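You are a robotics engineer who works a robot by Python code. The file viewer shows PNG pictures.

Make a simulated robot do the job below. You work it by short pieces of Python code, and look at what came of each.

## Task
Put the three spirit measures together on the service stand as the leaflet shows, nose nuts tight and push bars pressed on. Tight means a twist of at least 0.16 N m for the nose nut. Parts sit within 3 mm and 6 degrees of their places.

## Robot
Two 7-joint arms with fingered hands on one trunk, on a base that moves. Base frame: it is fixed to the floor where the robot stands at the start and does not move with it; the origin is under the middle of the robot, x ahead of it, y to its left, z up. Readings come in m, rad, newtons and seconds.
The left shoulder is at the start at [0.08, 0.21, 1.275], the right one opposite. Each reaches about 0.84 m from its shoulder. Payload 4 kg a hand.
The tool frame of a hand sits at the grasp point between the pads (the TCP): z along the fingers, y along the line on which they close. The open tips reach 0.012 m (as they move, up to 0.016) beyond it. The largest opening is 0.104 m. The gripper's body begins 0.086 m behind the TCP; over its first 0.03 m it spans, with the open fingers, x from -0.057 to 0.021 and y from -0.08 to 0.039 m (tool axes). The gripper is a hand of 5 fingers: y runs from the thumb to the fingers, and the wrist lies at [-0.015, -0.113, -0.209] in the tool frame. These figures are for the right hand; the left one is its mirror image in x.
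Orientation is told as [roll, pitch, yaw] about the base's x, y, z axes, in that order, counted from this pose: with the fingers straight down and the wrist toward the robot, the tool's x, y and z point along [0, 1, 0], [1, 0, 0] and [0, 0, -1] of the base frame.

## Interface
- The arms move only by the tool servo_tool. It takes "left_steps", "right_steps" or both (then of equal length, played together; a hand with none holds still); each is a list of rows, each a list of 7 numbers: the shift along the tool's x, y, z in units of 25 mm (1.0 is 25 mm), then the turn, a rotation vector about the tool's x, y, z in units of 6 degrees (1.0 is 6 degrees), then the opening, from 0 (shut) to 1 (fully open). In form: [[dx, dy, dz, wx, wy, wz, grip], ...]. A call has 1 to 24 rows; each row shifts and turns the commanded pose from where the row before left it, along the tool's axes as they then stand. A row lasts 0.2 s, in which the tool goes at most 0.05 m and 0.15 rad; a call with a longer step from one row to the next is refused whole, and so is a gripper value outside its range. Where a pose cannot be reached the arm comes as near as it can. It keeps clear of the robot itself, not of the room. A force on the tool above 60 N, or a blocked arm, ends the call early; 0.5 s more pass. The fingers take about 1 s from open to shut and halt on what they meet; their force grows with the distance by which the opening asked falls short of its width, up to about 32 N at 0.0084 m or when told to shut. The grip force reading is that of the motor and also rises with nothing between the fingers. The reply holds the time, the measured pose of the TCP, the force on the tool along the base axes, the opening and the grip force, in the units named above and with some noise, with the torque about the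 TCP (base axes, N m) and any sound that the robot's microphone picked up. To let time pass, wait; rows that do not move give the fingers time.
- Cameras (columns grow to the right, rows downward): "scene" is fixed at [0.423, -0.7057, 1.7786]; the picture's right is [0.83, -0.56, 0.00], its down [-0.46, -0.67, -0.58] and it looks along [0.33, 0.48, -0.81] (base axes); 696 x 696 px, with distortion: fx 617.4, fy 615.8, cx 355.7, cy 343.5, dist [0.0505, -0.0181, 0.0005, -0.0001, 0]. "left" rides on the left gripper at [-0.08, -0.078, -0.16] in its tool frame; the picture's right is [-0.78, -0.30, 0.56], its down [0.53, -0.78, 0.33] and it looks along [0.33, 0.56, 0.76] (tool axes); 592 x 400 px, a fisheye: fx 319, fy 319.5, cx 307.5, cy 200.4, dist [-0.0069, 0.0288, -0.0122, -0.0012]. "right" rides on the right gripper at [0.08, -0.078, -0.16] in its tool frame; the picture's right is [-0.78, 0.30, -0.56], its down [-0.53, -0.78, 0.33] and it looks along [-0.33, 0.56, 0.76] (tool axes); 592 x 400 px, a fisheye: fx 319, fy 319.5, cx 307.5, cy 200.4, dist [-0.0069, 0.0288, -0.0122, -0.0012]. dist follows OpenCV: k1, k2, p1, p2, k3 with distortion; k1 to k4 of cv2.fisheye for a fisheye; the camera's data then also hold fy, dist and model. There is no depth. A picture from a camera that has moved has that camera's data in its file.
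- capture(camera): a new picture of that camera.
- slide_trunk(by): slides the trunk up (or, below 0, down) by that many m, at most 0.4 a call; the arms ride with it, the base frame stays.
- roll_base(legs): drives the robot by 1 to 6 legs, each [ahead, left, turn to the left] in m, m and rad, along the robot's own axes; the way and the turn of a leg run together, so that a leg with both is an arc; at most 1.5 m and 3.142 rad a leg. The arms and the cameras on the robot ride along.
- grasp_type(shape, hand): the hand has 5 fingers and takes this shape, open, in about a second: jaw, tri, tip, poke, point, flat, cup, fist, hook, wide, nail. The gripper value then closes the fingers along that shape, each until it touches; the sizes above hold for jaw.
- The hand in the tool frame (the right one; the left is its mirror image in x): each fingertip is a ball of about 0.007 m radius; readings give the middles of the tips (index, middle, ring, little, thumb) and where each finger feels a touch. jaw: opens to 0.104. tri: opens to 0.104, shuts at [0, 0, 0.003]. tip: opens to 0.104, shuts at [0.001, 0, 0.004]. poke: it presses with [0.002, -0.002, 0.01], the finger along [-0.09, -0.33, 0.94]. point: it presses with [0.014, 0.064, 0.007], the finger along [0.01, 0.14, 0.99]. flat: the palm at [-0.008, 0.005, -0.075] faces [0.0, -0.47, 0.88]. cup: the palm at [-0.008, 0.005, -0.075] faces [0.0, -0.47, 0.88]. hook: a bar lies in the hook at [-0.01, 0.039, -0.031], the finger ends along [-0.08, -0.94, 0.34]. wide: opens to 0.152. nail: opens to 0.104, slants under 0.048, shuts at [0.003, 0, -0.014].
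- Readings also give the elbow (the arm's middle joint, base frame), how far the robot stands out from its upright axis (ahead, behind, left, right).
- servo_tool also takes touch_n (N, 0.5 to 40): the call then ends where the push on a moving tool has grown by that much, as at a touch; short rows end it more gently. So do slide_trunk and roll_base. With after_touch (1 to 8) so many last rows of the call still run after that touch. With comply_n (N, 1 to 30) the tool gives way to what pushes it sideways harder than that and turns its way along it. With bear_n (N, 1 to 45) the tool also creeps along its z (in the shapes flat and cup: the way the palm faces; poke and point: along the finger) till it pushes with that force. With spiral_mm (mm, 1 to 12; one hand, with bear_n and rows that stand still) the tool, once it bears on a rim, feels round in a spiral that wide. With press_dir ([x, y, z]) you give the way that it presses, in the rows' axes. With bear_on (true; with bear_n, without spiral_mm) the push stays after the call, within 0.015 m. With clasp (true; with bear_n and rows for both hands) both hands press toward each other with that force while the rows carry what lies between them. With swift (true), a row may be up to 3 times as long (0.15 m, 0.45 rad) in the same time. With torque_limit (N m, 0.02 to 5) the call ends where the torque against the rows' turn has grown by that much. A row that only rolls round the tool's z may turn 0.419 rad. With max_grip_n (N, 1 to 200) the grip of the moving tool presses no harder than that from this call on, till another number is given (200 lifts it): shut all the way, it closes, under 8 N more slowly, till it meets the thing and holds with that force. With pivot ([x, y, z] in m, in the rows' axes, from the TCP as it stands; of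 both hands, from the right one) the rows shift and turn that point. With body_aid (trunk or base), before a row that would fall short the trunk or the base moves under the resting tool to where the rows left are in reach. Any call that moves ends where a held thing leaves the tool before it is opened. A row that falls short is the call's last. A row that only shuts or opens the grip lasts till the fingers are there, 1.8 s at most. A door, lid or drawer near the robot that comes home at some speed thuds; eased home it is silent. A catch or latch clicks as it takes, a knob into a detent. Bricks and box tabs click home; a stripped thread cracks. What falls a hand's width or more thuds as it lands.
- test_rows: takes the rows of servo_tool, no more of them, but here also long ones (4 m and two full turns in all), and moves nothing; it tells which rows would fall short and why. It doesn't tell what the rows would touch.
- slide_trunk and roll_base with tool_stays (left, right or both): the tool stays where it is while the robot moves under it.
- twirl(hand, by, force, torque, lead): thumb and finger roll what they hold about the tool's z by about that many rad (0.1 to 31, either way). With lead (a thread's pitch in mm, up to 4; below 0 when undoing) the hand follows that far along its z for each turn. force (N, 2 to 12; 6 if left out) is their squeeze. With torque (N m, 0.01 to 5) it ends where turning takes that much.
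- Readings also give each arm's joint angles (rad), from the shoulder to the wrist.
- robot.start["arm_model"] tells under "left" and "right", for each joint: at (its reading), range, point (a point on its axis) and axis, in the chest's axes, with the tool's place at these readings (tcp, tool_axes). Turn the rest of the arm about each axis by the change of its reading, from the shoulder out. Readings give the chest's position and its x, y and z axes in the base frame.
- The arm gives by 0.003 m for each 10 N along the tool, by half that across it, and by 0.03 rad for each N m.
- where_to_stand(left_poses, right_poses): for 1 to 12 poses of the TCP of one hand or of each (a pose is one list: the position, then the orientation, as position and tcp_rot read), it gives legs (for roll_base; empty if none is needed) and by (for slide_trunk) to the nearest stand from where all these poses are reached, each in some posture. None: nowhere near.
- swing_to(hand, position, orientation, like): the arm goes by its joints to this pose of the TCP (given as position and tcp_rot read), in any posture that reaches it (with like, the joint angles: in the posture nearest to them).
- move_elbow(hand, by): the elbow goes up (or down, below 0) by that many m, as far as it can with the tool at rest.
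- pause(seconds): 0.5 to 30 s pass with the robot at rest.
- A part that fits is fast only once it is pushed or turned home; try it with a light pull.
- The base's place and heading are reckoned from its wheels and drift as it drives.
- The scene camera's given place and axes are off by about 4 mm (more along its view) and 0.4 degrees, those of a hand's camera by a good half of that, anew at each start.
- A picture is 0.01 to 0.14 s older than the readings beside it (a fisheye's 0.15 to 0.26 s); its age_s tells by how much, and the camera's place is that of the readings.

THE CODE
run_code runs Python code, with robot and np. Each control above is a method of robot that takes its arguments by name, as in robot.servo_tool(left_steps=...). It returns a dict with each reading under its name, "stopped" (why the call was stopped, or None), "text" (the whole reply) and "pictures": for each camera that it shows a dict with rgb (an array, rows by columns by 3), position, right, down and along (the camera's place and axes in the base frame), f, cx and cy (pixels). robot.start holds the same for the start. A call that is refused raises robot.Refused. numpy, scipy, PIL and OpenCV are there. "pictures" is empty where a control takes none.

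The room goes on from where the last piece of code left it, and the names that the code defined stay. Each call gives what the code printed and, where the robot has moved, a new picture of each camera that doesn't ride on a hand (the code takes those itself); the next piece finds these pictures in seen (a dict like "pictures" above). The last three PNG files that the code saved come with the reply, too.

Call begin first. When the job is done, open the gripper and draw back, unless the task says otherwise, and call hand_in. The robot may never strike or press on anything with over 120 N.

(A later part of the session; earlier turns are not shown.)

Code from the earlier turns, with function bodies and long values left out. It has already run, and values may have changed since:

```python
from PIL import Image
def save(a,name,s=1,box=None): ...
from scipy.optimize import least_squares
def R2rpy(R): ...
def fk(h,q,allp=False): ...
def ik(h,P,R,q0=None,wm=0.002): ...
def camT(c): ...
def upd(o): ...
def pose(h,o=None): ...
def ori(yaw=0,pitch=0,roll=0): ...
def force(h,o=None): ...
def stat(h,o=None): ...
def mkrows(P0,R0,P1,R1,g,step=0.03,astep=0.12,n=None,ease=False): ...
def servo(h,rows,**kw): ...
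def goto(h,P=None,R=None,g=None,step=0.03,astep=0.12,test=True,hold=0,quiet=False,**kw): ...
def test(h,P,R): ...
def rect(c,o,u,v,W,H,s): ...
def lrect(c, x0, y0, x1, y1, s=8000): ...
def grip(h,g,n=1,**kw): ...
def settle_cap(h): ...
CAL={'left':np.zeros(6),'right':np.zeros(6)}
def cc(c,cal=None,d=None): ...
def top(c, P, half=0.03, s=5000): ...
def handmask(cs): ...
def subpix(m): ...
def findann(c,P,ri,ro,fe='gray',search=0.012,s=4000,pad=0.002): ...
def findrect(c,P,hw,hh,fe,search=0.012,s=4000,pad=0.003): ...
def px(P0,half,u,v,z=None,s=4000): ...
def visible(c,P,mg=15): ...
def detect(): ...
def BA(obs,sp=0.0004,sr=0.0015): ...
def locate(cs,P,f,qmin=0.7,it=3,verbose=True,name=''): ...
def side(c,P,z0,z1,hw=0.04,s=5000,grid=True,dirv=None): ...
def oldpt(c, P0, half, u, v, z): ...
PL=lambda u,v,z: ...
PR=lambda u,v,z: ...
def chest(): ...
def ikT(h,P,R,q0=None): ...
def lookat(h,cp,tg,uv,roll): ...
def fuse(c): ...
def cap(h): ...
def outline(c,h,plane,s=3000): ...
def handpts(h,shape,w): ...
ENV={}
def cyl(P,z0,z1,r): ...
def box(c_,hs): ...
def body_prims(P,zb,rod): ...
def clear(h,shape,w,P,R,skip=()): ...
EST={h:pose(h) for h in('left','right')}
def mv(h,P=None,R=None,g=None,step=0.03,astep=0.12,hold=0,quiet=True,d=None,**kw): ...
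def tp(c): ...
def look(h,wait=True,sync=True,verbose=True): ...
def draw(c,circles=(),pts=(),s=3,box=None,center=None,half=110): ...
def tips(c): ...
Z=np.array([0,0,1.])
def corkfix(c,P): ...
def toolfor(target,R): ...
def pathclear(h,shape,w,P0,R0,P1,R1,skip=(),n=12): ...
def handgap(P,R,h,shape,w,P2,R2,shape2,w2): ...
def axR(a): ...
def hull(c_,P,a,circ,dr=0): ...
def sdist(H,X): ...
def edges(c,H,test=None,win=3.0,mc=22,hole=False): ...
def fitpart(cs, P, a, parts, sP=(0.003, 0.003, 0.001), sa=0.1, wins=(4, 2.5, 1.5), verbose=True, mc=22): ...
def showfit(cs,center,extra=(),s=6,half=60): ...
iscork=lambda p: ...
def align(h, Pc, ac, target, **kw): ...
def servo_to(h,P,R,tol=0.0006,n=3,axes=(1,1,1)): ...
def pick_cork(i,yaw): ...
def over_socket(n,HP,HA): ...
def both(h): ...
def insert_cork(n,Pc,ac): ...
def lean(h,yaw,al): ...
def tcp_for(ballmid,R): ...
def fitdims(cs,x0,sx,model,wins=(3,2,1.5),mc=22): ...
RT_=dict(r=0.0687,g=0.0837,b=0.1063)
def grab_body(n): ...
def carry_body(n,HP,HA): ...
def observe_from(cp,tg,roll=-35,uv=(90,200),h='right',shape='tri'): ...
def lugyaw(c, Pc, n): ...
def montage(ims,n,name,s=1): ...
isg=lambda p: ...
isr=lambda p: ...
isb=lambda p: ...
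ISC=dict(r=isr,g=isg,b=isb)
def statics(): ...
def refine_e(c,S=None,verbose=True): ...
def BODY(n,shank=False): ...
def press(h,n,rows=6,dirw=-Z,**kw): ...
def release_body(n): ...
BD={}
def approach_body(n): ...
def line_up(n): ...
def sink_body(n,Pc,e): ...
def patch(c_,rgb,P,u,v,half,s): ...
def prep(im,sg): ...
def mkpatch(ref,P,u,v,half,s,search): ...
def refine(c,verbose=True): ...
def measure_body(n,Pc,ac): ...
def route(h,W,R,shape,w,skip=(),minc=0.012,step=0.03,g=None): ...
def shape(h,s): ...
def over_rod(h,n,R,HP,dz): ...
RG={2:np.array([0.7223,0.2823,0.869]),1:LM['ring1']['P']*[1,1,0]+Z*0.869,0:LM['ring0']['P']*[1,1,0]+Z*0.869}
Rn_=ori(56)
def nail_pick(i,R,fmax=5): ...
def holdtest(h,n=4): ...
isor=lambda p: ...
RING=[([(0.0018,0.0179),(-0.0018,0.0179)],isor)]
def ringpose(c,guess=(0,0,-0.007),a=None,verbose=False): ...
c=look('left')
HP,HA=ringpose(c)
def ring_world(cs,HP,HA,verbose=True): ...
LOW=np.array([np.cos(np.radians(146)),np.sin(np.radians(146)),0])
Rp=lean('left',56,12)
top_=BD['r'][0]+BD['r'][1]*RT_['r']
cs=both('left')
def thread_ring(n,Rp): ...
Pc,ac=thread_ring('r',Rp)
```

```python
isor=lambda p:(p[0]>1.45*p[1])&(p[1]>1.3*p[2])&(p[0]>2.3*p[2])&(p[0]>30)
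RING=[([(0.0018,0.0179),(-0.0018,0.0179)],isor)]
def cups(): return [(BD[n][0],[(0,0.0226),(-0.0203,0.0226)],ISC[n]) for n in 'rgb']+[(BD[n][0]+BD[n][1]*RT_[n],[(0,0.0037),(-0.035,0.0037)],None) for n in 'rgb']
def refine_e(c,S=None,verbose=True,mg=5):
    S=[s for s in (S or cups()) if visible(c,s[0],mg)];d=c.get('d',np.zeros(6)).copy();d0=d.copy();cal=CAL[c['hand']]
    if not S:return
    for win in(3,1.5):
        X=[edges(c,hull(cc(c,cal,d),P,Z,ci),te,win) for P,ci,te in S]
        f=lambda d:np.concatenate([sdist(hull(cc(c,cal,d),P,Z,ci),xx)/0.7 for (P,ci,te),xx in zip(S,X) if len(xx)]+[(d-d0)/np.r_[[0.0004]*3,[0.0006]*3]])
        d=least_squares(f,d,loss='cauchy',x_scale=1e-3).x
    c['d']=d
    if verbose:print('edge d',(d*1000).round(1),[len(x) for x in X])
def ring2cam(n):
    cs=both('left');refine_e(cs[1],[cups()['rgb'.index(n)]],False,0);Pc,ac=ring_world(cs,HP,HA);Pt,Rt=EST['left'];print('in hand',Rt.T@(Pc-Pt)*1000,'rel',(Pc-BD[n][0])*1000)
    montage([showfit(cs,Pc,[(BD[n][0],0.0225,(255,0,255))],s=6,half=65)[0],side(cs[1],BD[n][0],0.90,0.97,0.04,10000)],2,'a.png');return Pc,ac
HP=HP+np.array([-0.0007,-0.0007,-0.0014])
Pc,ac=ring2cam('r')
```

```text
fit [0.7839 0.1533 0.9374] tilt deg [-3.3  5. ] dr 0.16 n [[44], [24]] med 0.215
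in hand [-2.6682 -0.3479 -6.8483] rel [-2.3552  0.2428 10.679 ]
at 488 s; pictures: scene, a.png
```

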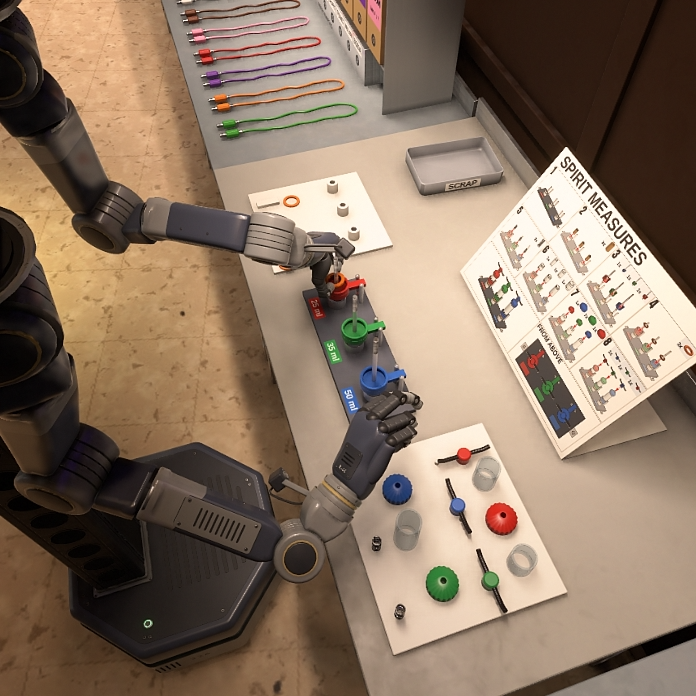

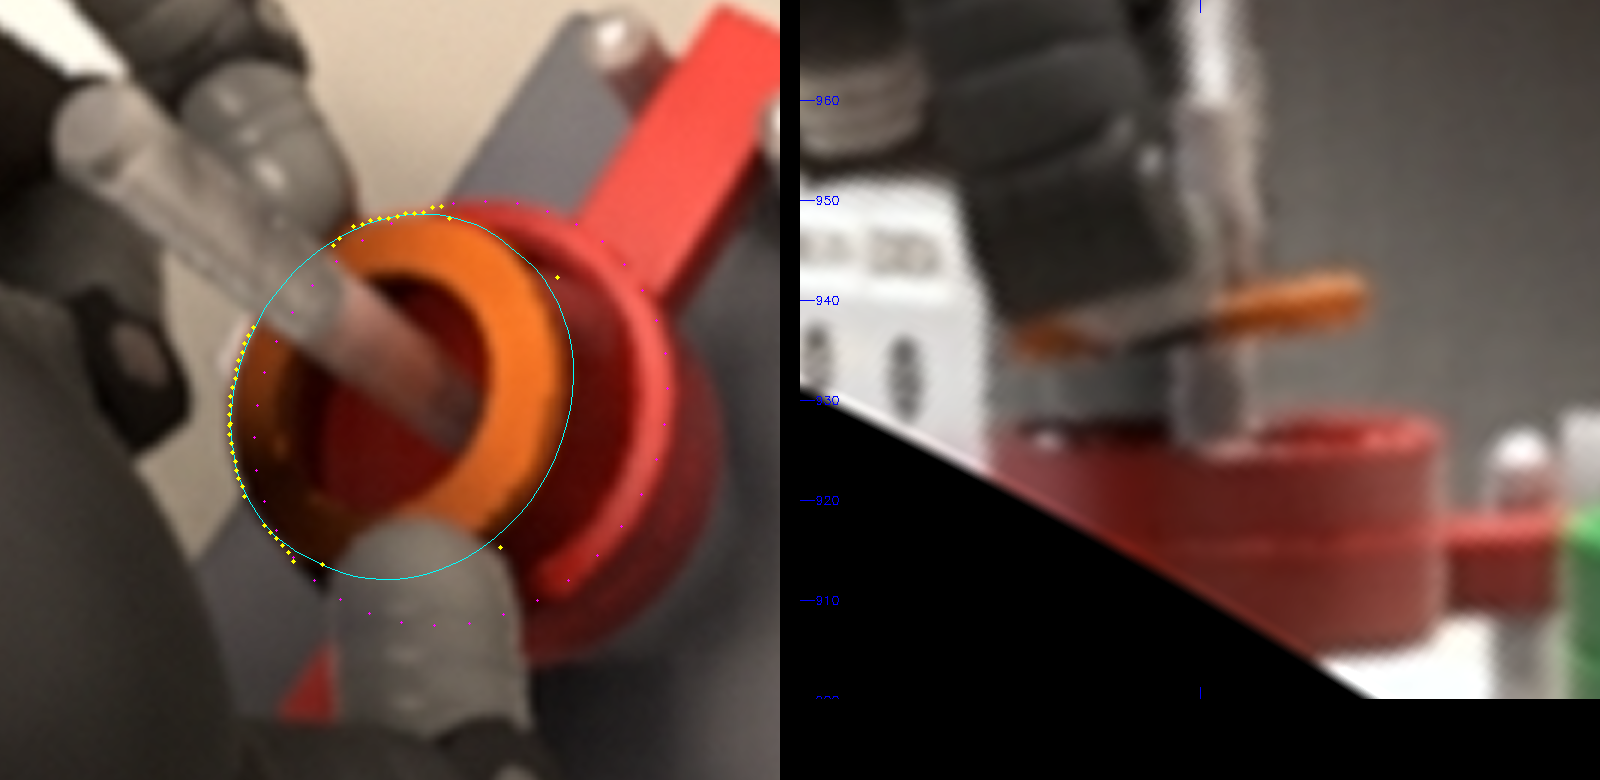

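```python
Pt,Rt=EST['left'];HP=Rt.T@(Pc-Pt);HA=Rt.T@ac
mv('left',d=[0.0021,0,-0.003],step=0.002,touch_n=2);mv('left',d=[0,0,-0.004],step=0.002,touch_n=1.5,quiet=False)
Pc,ac=ring2cam('r')
```

```text
left t 489.7 P [0.7855 0.1539 0.9244] rpy [-11.9   0.1  56.1] F [-0.4  0.3 -0.3] T [ 0.02 -0.03  0.01] w 0.0292 gf 5.3 stopped: None
    left_touch: [[-0.0011, 0.0175, -0.0075], -, -, -, [0.0, -0.0176, -0.0067]] | left joints allow a turn about the tool's z of: [4.887, -2.269]
    meas-cmd [ 0.3 -0.4  1.3] 0.06
fit [0.7873 0.1529 0.93  ] tilt deg [ 1.6 -2.2] dr 1.33 n [[70], [15]] med 0.385
in hand [-3.1117 -0.3468 -5.8707] rel [ 1.0359 -0.1742  3.3434]
at 490 s; pictures: scene, a.png
```

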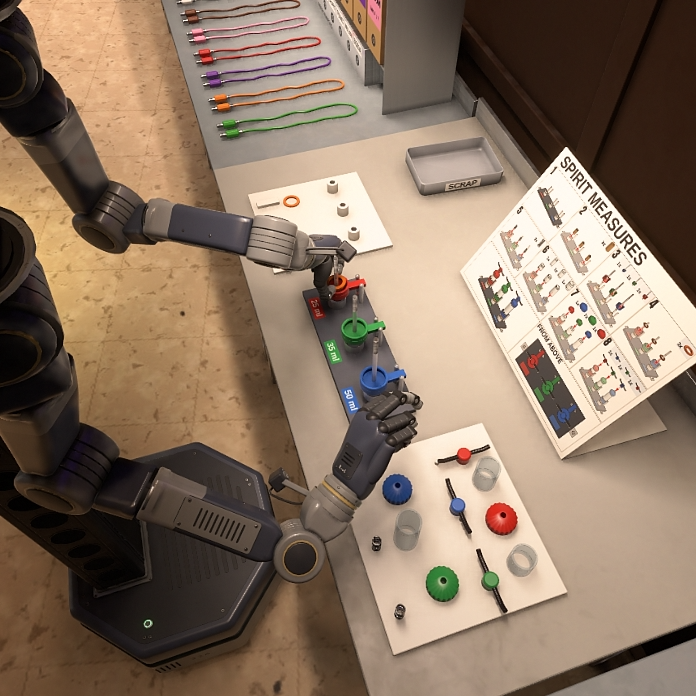

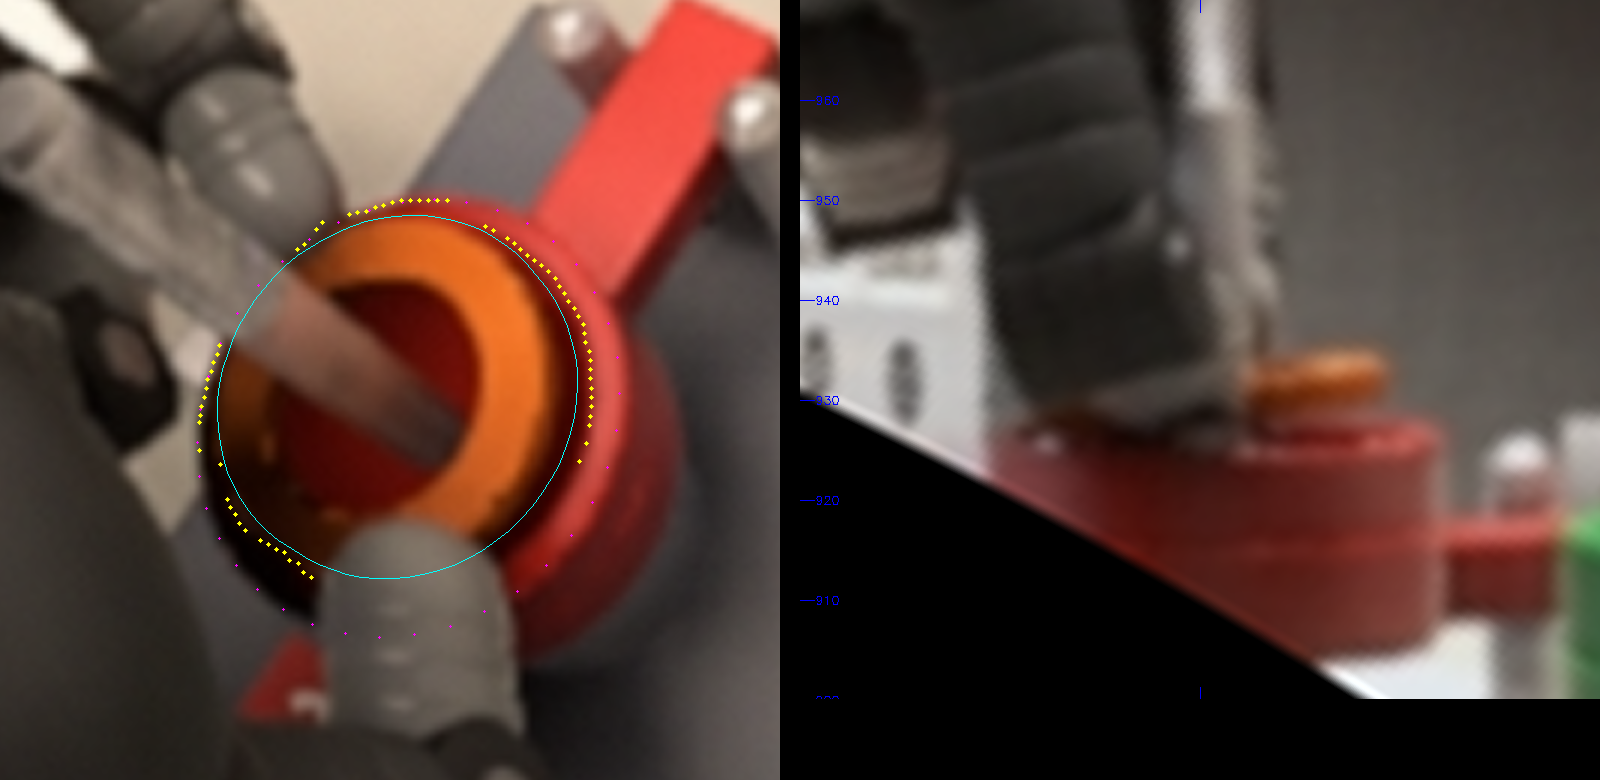

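```python
mv('left',d=[-0.0006,0,-0.0015],step=0.0015,touch_n=1.5,quiet=False)
servo('left',[[0,0,0,0,0,0,g] for g in(0.30,0.33,0.36,0.39,0.42,0.42)]);stat('left')
cs=both('left');montage([draw(cs[0],[(BD['r'][0],0.0225,(255,0,255)),(BD['r'][0]-Z*0.006,0.018)],s=6,center=BD['r'][0],half=65),side(cs[1],BD['r'][0],0.90,0.97,0.04,10000)],2,'a.png')
```

```text
left t 490.9 P [0.7842 0.1539 0.9224] rpy [-11.9   0.1  56.1] F [-0.5 -0.  -0.4] T [-0.03  0.01  0.02] w 0.0292 gf 4.7 stopped: None
    left_touch: [[0.0015, 0.0165, -0.0081], -, -, -, [0.0001, -0.0179, -0.0072]] | left joints allow a turn about the tool's z of: [4.887, -2.269]
    meas-cmd [-1.1 -0.3  0.3] 0.07
left t 492.8 P [0.7843 0.1541 0.9224] rpy [-11.9   0.1  56.1] F [-0.4  0.2 -1. ] T [ 0.02 -0.    0.02] w 0.0428 gf 0.0 stopped: None
    left_mean force: [-0.08, -0.16, 0.11] | right_mean force: [-0.09, -0.03, 0.01] | left joints allow a turn about the tool's z of: [4.887, -2.269]
at 493 s; pictures: scene, a.png
```

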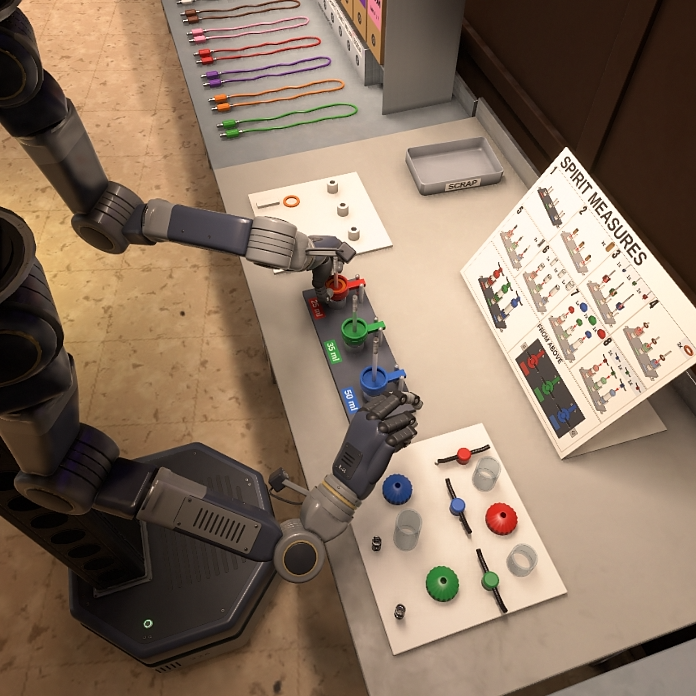

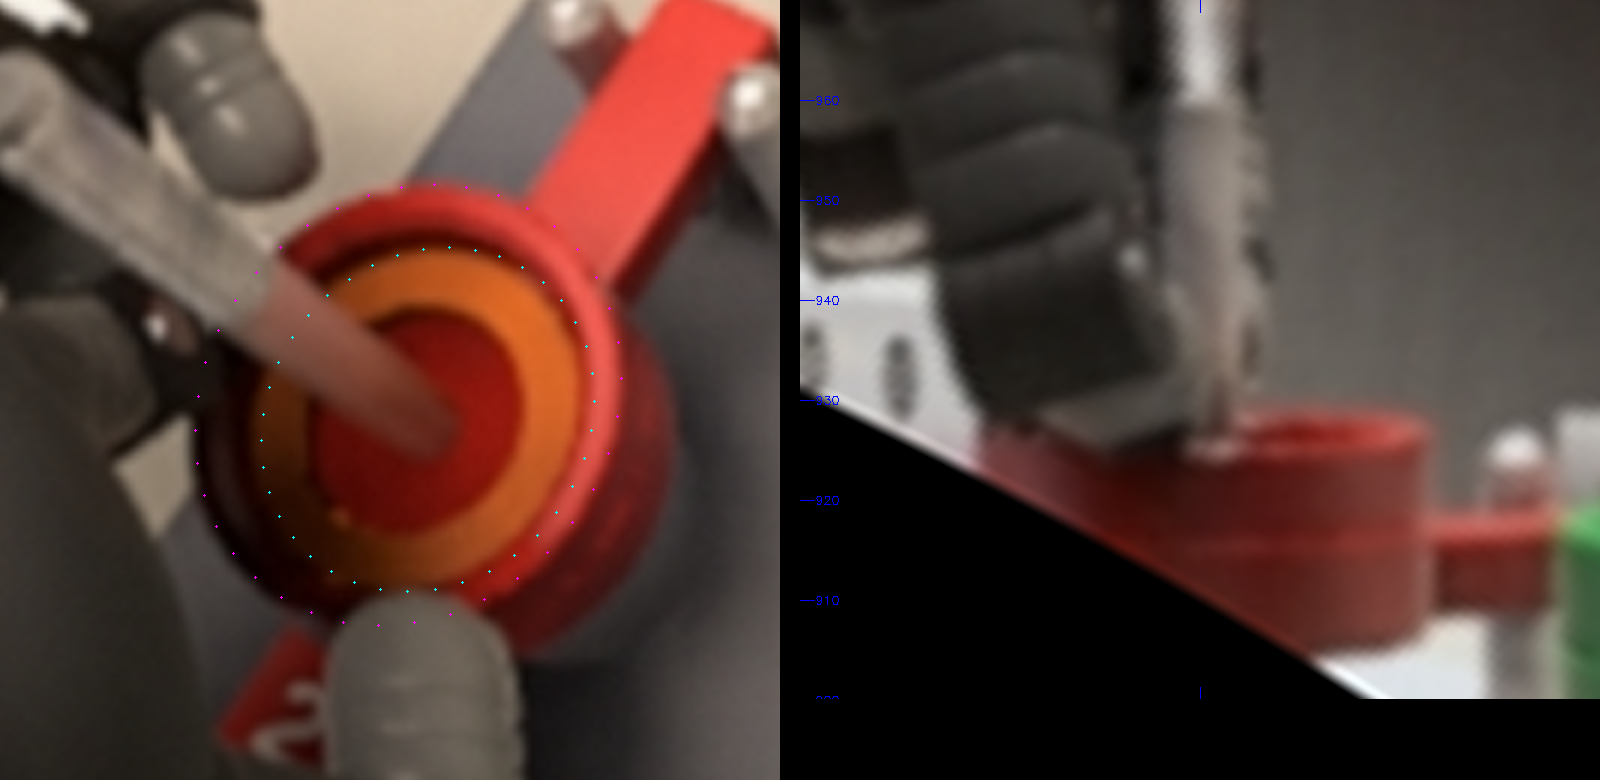

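```python
def retreat(h,R,dirh,shape,w,d1=0.03,up=0.02):
    P=EST[h][0];route(h,[P+Z*0.005+dirh*0.002,P+Z*up+dirh*d1],R,shape,w,minc=-0.003,step=0.008)
retreat('left',Rp,LOW,'nail',0.043)
route('left',[[0.73,0.22,0.96],[RG[0][0],RG[0][1],0.93]],[Rp,Rn_],'nail',0.047,minc=0.005,g=0.46)
c=nail_pick(0,Rn_);holdtest('left',3);c=cap('left');HP,HA=ringpose(c);print(HP*1000,np.degrees(HA[:2]))
```

```text
route [(0.0017, 'bodyr'), (0.0061, 'bodyr')]
route [(0.0282, 'bodyr'), (0.0658, 'ridges')]
mid [-0.001   0.0004 -0.0135]
(np.float64(0.0087), 'ring0', array([ 0.   ,  0.03 , -0.014]))
servo err mm [-1.   0.8 -0.4] tries 1
servo err mm [-0.7 -1.5 -0.2] tries 3
left t 509.9 P [0.7754 0.4562 0.8626] rpy [-0.2 -0.2 56. ] F [ 1.2 -0.4  3.5] T [-0.08  0.09  0.01] w 0.0481 gf 0.0 stopped: None
    left_mean force: [-0.22, -0.19, 2.45] | left_touch: [-, -, -, -, [0.0019, -0.0275, -0.0062]] | right_mean force: [-0.1, 0.18, -0.1] | left joints allow a turn about the tool's z of: [2.793, -2.094]
left t 511.8 P [0.7739 0.4547 0.8616] rpy [-0.2 -0.3 56. ] F [-0.3 -0.6  3.8] T [ 0.01 -0.03  0.01] w 0.0293 gf 5.0 stopped: None
    left_mean force: [-0.28, 0.31, 2.75] | left_touch: [[-0.0002, 0.0171, -0.0078], -, -, -, [0.0002, -0.019, -0.0092]] | right_mean force: [-0.01, -0.11, -0.22] | left joints allow a turn about the tool's z of: [2.793, -2.094]
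[[-0.0018, 0.0211, -0.0141], [0.0089, -0.0032, -0.0556], [0.0241, -0.0077, -0.0622], [0.0359, -0.008, -0.0666], [-0.0026, -0.0229, -0.0156]]
no landmarks
seen pose [0.7739 0.4556 0.8615] [-0.18 -0.25 56.02] seen-cmd [-0.   0.9 -0.1]
left t 513.2 P [0.7756 0.4545 0.8765] rpy [-0.1 -0.1 55.9] F [-1.   0.7 -0.1] T [-0.    0.04  0.04] w 0.0286 gf 5.3 stopped: None
    left_touch: [[-0.0004, 0.0172, -0.0089], -, -, -, [-0.0003, -0.0177, -0.0081]] | left joints allow a turn about the tool's z of: [3.142, -2.269]
    meas-cmd [ 1.6 -1.1 -1. ] 0.22
no landmarks
seen pose [0.7753 0.4556 0.8761] [-0.07 -0.12 55.98] seen-cmd [ 1.3  0.  -1.4]
0.0286 5.0 [[0.0003, 0.0169, -0.0089], None, None, None, [-0.0002, -0.0186, -0.0076]] None
0.0286 5.0 [[-0.0001, 0.0171, -0.0096], None, None, None, [0.0002, -0.0182, -0.0081]] None
0.0286 5.2 [[0.0, 0.0171, -0.0089], None, None, None, [-0.0002, -0.0178, -0.0079]] None
[-0.4242 -0.0077 -6.0933] [-3.0659  1.3532]
at 517 s; pictures: scene, a.png
```

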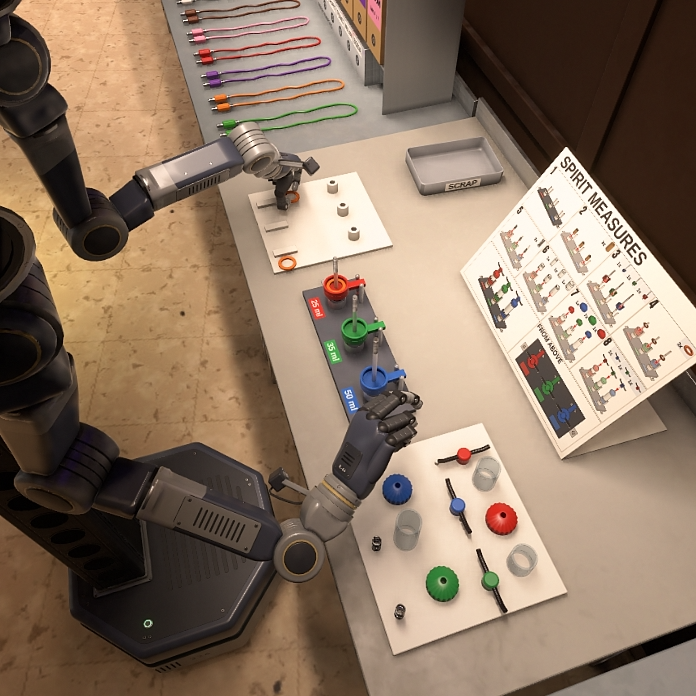

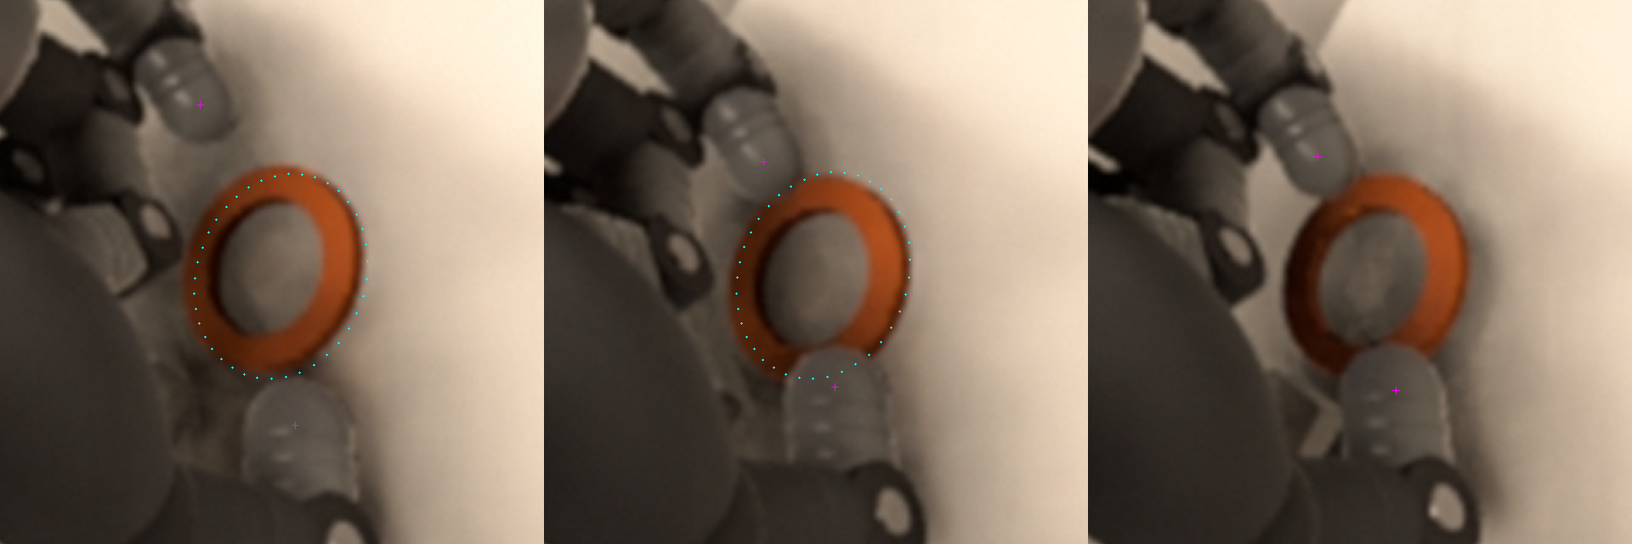

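```python
del ENV['ring0'];HP=HP+np.array([-0.0005,-0.0005,-0.001])
def carry_ring(n,al):
    Rp=lean('left',56,al);top_=BD[n][0]+BD[n][1]*RT_[n];y=top_[1]
    mv('left',d=Z*0.025,step=0.01)
    route('left',[[0.72,0.26,0.915],[0.71,y,0.915],[0.725,y,top_[2]+0.012],top_+Z*0.016+LOW*0.002-Rp@HP],Rp,'nail',0.03,minc=0.008,step=0.02)
    cs=both('left');stat('left');Pc,ac=ring_world(cs,HP,HA);print(top_,[c['nlm'] for c in cs],'rel',(Pc-top_)*1000)
    montage(showfit(cs,Pc,[(top_,0.0037,(255,0,0))],s=6,half=60),2,'b.png');Pt,Rt=EST['left'];print('in hand',Rt.T@(Pc-Pt)*1000)
    return Rp,Rt.T@(Pc-Pt),Rt.T@ac
Rp,HP,HA=carry_ring('g',20)
```

```text
route [(0.0359, 'ridges'), (0.0265, 'bodyr'), (0.0397, 'bodyg'), (0.0216, 'bodyg')]
left t 527.1 P [0.7867 0.0481 1.0209] rpy [-20.    0.   56.2] F [-0.1  0.6  0. ] T [-0.02  0.03 -0.01] w 0.0283 gf 4.7 stopped: None
    left_mean force: [-0.08, 0.08, 0.07] | left_touch: [[0.0022, 0.0158, -0.008], -, -, -, [0.002, -0.0183, -0.0065]] | right_mean force: [0.02, -0.13, -0.19]
fit [0.7851 0.0491 1.0264] tilt deg [-10.8  11.3] dr -0.02 n [[85], [7]] med 0.16
[0.7869 0.0474 1.0108] [19, 31] rel [-1.8155  1.7759 15.6442]
in hand [-0.1553  0.0019 -6.3865]
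at 527 s; pictures: scene, b.png
```

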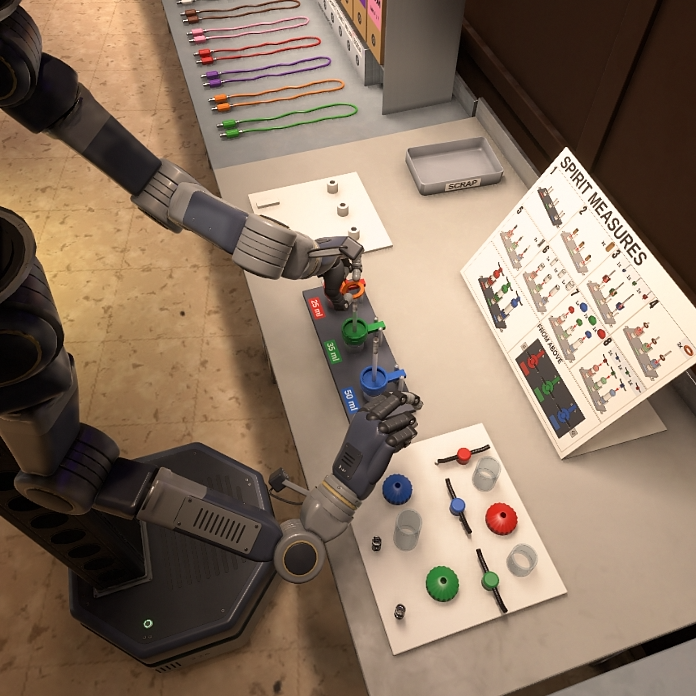

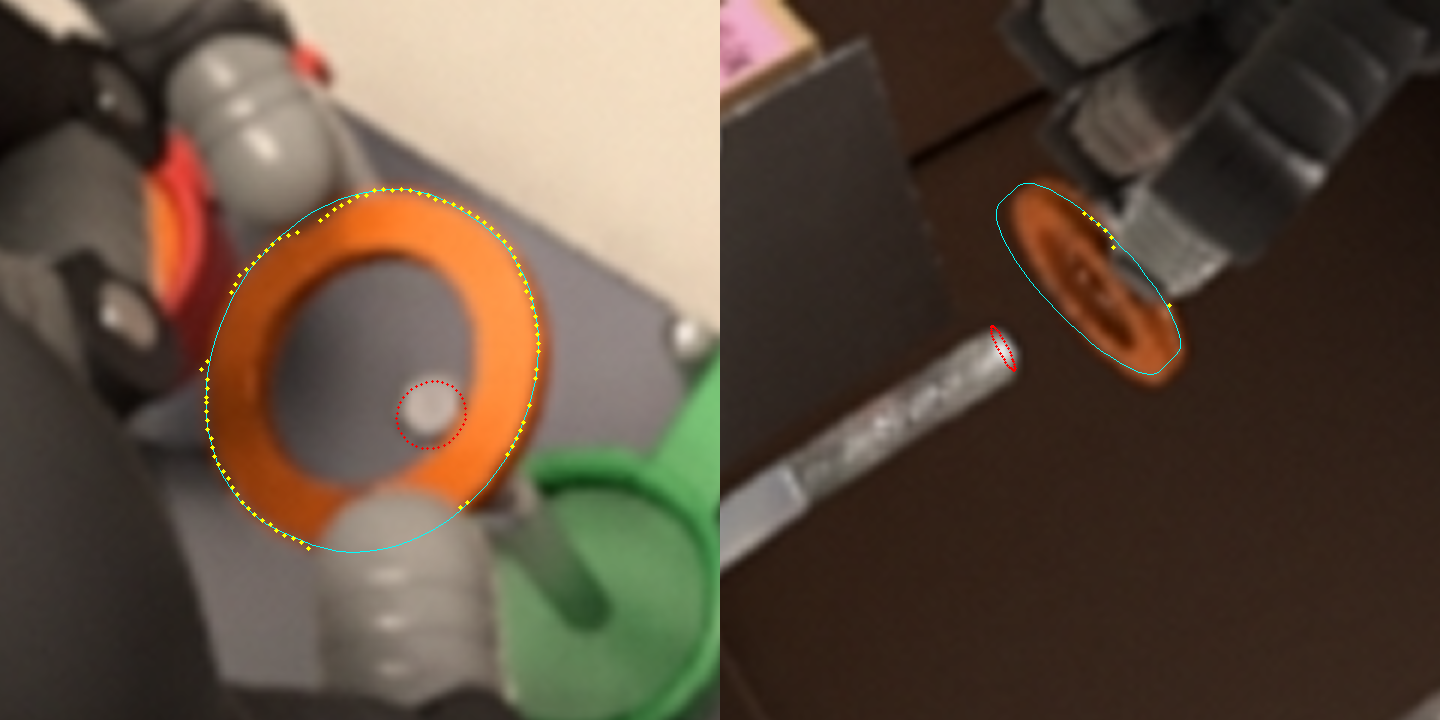

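```python
HP=np.array([-0.001,-0.0003,-0.007])
def thread_ring(n,Rp,zc=0.0085):
    top_=BD[n][0]+BD[n][1]*RT_[n];tgt=BD[n][0]+Z*zc+LOW*0.001
    o=mv('left',top_-Z*0.01+LOW*0.0025-Rp@HP,Rp,step=0.006,touch_n=2);assert not o['stopped']
    o=mv('left',tgt+Z*0.004+LOW*0.001-Rp@HP,Rp,step=0.006,touch_n=2);assert not o['stopped']
    servo_to('left',tgt-Rp@HP,Rp,0.0006,4);ringview(n)
def ringview(n):
    cs=both('left');refine_e(cs[1],[cups()['rgb'.index(n)]],False,0);Pt,Rt=EST['left'];Pc=Pt+Rt@HP;print('rel',(Pc-BD[n][0])*1000)
    montage([draw(cs[0],[(BD[n][0],0.0225,(255,0,255)),(Pc+Rt@HA*0.0018,0.018,(0,255,255),axR(Rt@HA))],s=6,center=BD[n][0],half=65),side(cs[1],BD[n][0],0.90,0.97,0.04,10000)],2,'a.png')
thread_ring('g',Rp)
```

```text
servo err mm [ 0. -0. -1.] tries 3
rel [-0.8865  0.4477  9.3929]
at 536 s; pictures: scene, a.png
```

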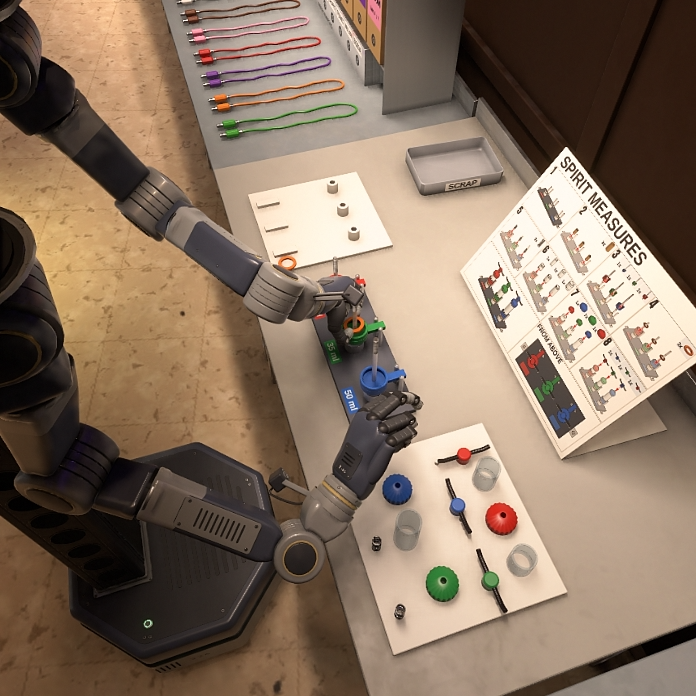

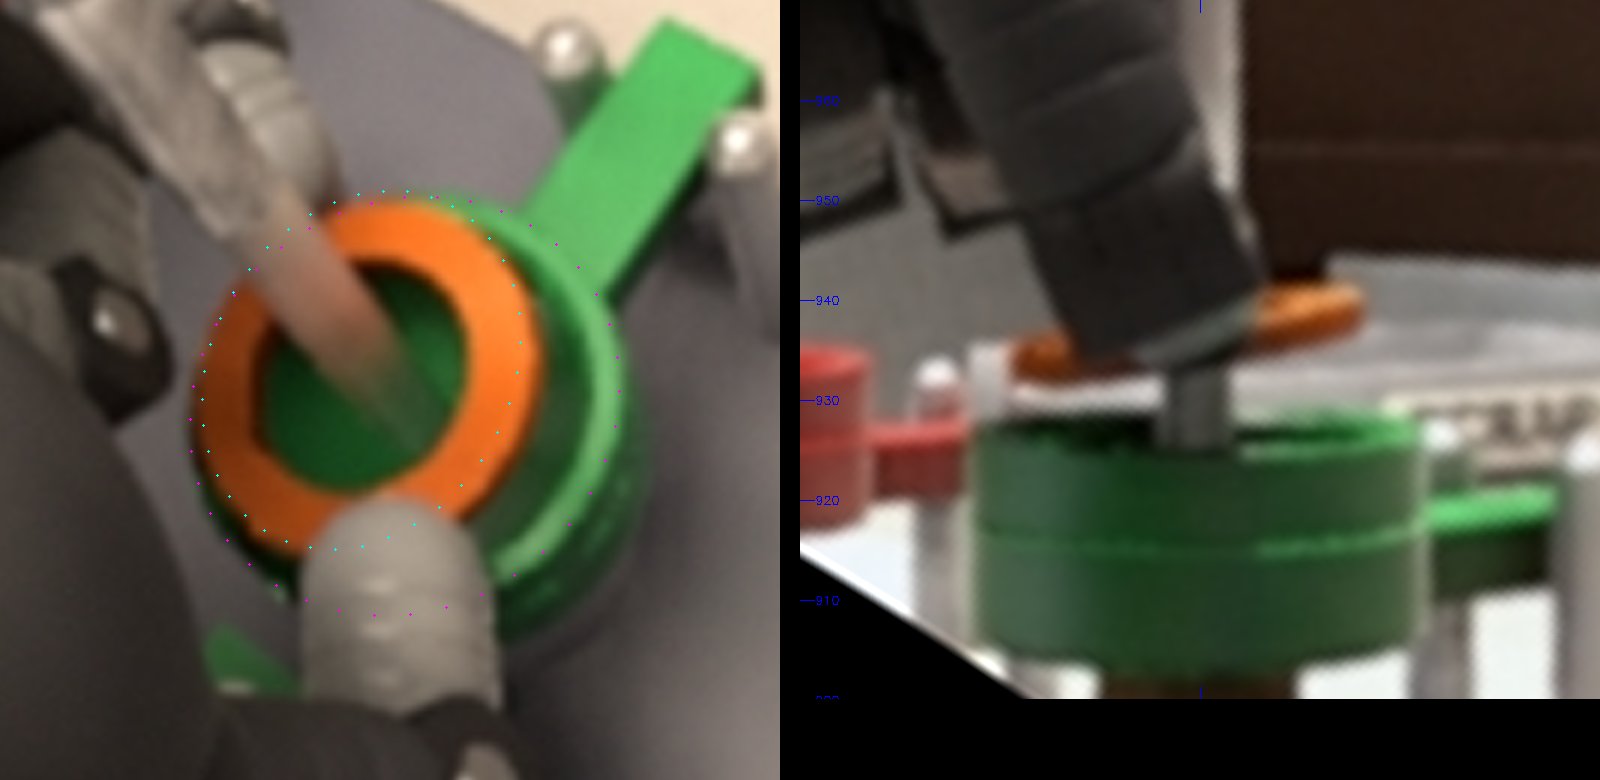

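```python
mv('left',d=[0.0005,0.0007,-0.0065],step=0.002,touch_n=1.5,quiet=False);ringview('g')
im0=np.array(Image.open('a.png'))
def drop_ring(n):
    servo('left',[[0,0,0,0,0,0,g] for g in(0.30,0.33,0.36,0.39,0.42,0.42)]);stat('left')
    cs=both('left');montage([draw(cs[0],[(BD[n][0],0.0225,(255,0,255)),(BD[n][0]-Z*0.006,0.018)],s=6,center=BD[n][0],half=65),side(cs[1],BD[n][0],0.90,0.97,0.04,10000)],2,'b.png')
Pt,Rt=EST['left'];e=Pt+Rt@HP-BD['g'][0]-np.array([-0.0003,0.0012,0])
if np.linalg.norm(e[:2])<0.0012: drop_ring('g')
```

```text
left t 537.3 P [0.7878 0.0471 0.9222] rpy [-19.8   0.1  56.2] F [ 0.6 -0.3  1.1] T [0.01 0.01 0.  ] w 0.0284 gf 4.9 stopped: None
    left_touch: [[0.0025, 0.0156, -0.0075], -, -, -, [0.002, -0.0185, -0.0066]] | left joints allow a turn about the tool's z of: [0.873, -1.396]
    meas-cmd [-0.5 -1.3 -0.8] 0.17
rel [-0.305  -0.5503  2.1803]
at 538 s; pictures: scene, a.png
```

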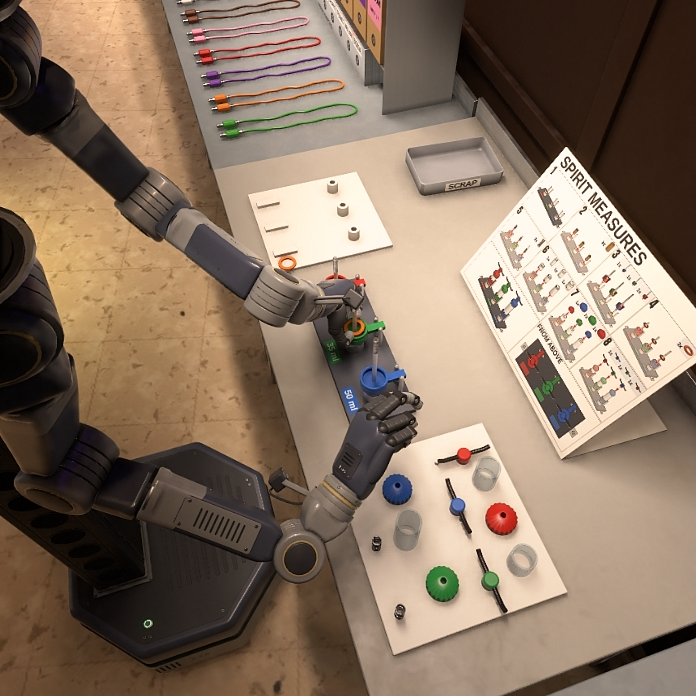

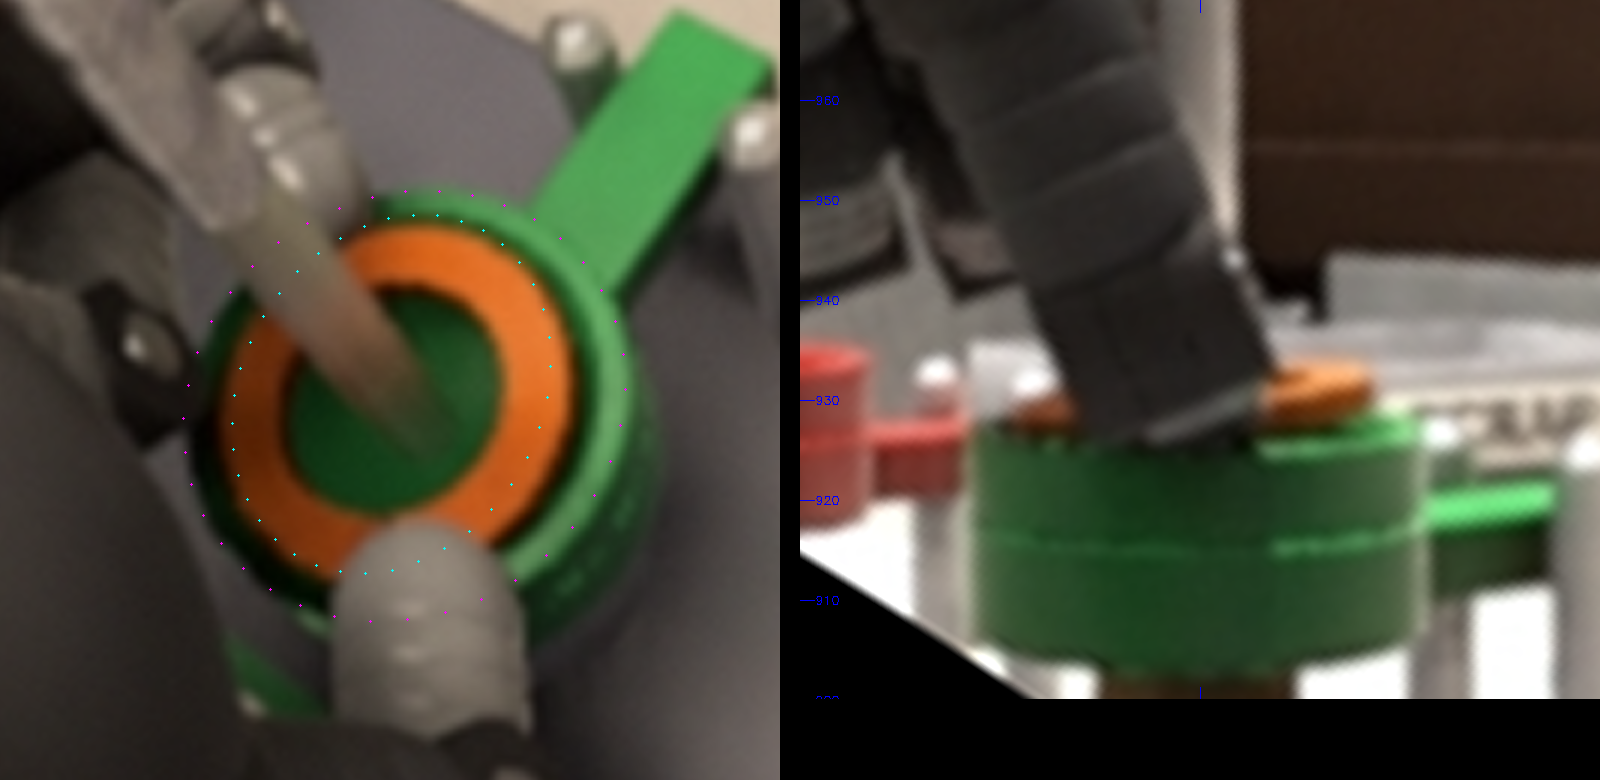

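```python
mv('left',d=[0.0002,0.0010,0.0004],step=0.002);drop_ring('g')
```

```text
left t 540.1 P [0.7885 0.0482 0.9237] rpy [-19.8   0.1  56.3] F [-0.6  0.2 -0.3] T [0.   0.   0.03] w 0.0444 gf 0.0 stopped: None
    left_mean force: [-0.04, 0.05, -0.08] | right_mean force: [0.04, 0.03, -0.03] | left joints allow a turn about the tool's z of: [0.873, -1.396]
at 541 s; pictures: scene, b.png
```

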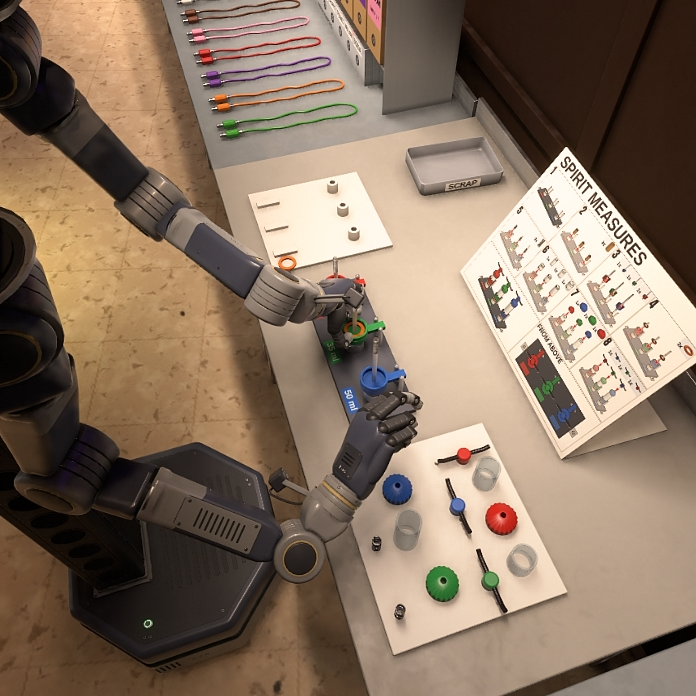

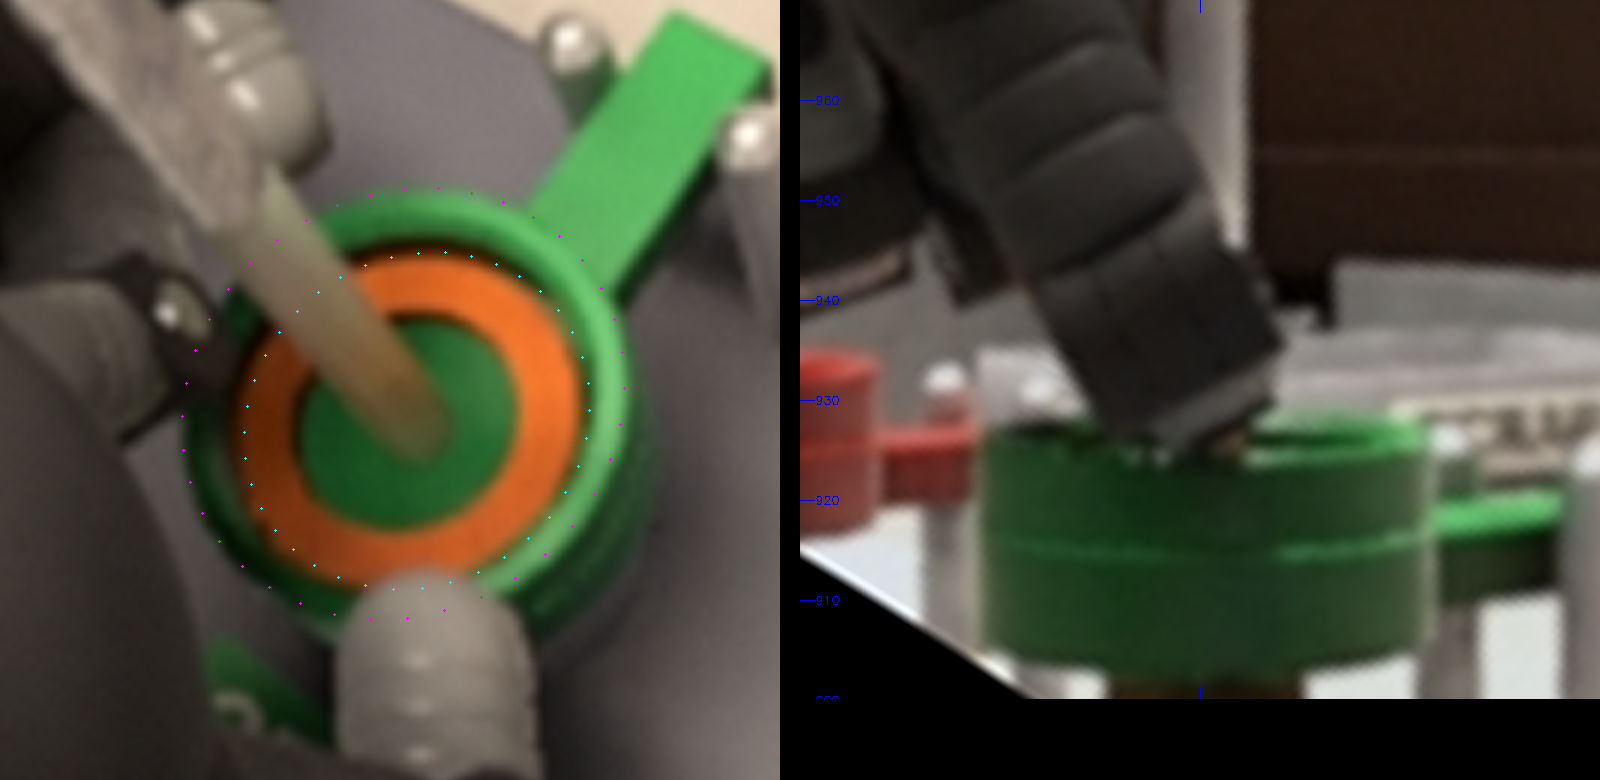

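```python
retreat('left',Rp,np.array([-0.95,0.3,0]),'nail',0.044,d1=0.045)
route('left',[[0.70,0.08,0.96],[0.70,0.25,0.96],[RG[2][0],RG[2][1],0.92]],[Rp,Rp,ori(-3)],'nail',0.047,minc=0.005,g=0.46)
c=nail_pick(2,ori(-3));holdtest('left',3);c=cap('left');HP,HA=ringpose(c);print(HP*1000,np.degrees(HA[:2]))
```

```text
route [(0.0018, 'bodyg'), (0.0064, 'bodyg')]
route [(0.0304, 'rodr'), (0.0525, 'rodr'), (0.0565, 'ridges')]
mid [-0.001  -0.001  -0.0138]
(np.float64(0.0093), 'ring2', array([ 0.   , -0.03 , -0.014]))
servo err mm [-0.1  0.2  0.1] tries 1
servo err mm [ 0.4 -0.3 -0.1] tries 0
left t 555.7 P [0.7223 0.284  0.8628] rpy [ 0.1  0.1 -3. ] F [-0.2  0.5  2.6] T [ 0.05  0.07 -0.04] w 0.0477 gf 0.1 stopped: None
    left_mean force: [-0.33, -0.08, 2.48] | left_touch: [-, -, -, -, [0.003, -0.0265, -0.0057]] | right_mean force: [-0.09, -0.14, 0.22] | left joints allow a turn about the tool's z of: [3.142, -3.316]
left t 557.7 P [0.7211 0.2824 0.8616] rpy [ 0.1  0.1 -3. ] F [-1.6 -0.   4.4] T [-0.03  0.03 -0.01] w 0.0299 gf 4.8 stopped: None
    left_mean force: [-0.13, 0.33, 2.5] | left_touch: [[-0.0021, 0.0172, -0.0097], -, -, -, [0.0011, -0.0179, -0.0089]] | right_mean force: [0.2, 0.08, -0.25] | left joints allow a turn about the tool's z of: [3.142, -3.316]
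[[-0.0011, 0.0205, -0.014], [0.009, -0.0043, -0.0553], [0.0251, -0.0067, -0.0624], [0.0354, -0.008, -0.0677], [-0.0017, -0.0235, -0.0153]]
lm 4 ['l0', 't00', 't01', 't02'] d [-0.   0.4  0.3 -0.1 -0.   0. ] res 0.06
seen pose [0.7214 0.2833 0.8618] [-0.    0.05 -2.97] seen-cmd [0.3 0.9 0.2]
left t 559.2 P [0.7221 0.2847 0.8753] rpy [ 0.1  0.1 -3. ] F [-0.8 -0.9  0.5] T [-0.01 -0.    0.  ] w 0.0289 gf 5.0 stopped: None
    left_touch: [[-0.0014, 0.0166, -0.0094], -, -, -, [0.0005, -0.0175, -0.0076]] | left joints allow a turn about the tool's z of: [3.491, -3.491]
    meas-cmd [ 0.7  1.5 -2.5] 0.09
lm 5 ['l0', 't00', 't01', 't02', 't12'] d [-0.5 -1.   0.4  0.  -0.  -0.4] res 0.07
seen pose [0.722  0.2835 0.8768] [ 0.01  0.09 -3.01] seen-cmd [ 0.7  0.2 -1.1]
0.0289 4.8 [[-0.0019, 0.017, -0.0096], None, None, None, [0.0013, -0.0179, -0.0081]] None
0.0289 4.6 [[-0.0019, 0.0175, -0.0086], None, None, None, [0.0017, -0.0186, -0.0075]] None
0.0289 4.8 [[-0.0005, 0.0174, -0.0087], None, None, None, [0.0009, -0.0179, -0.0076]] None
[-0.195   0.0524 -6.3717] [-3.1975  1.5359]
at 563 s; pictures: scene, a.png
```

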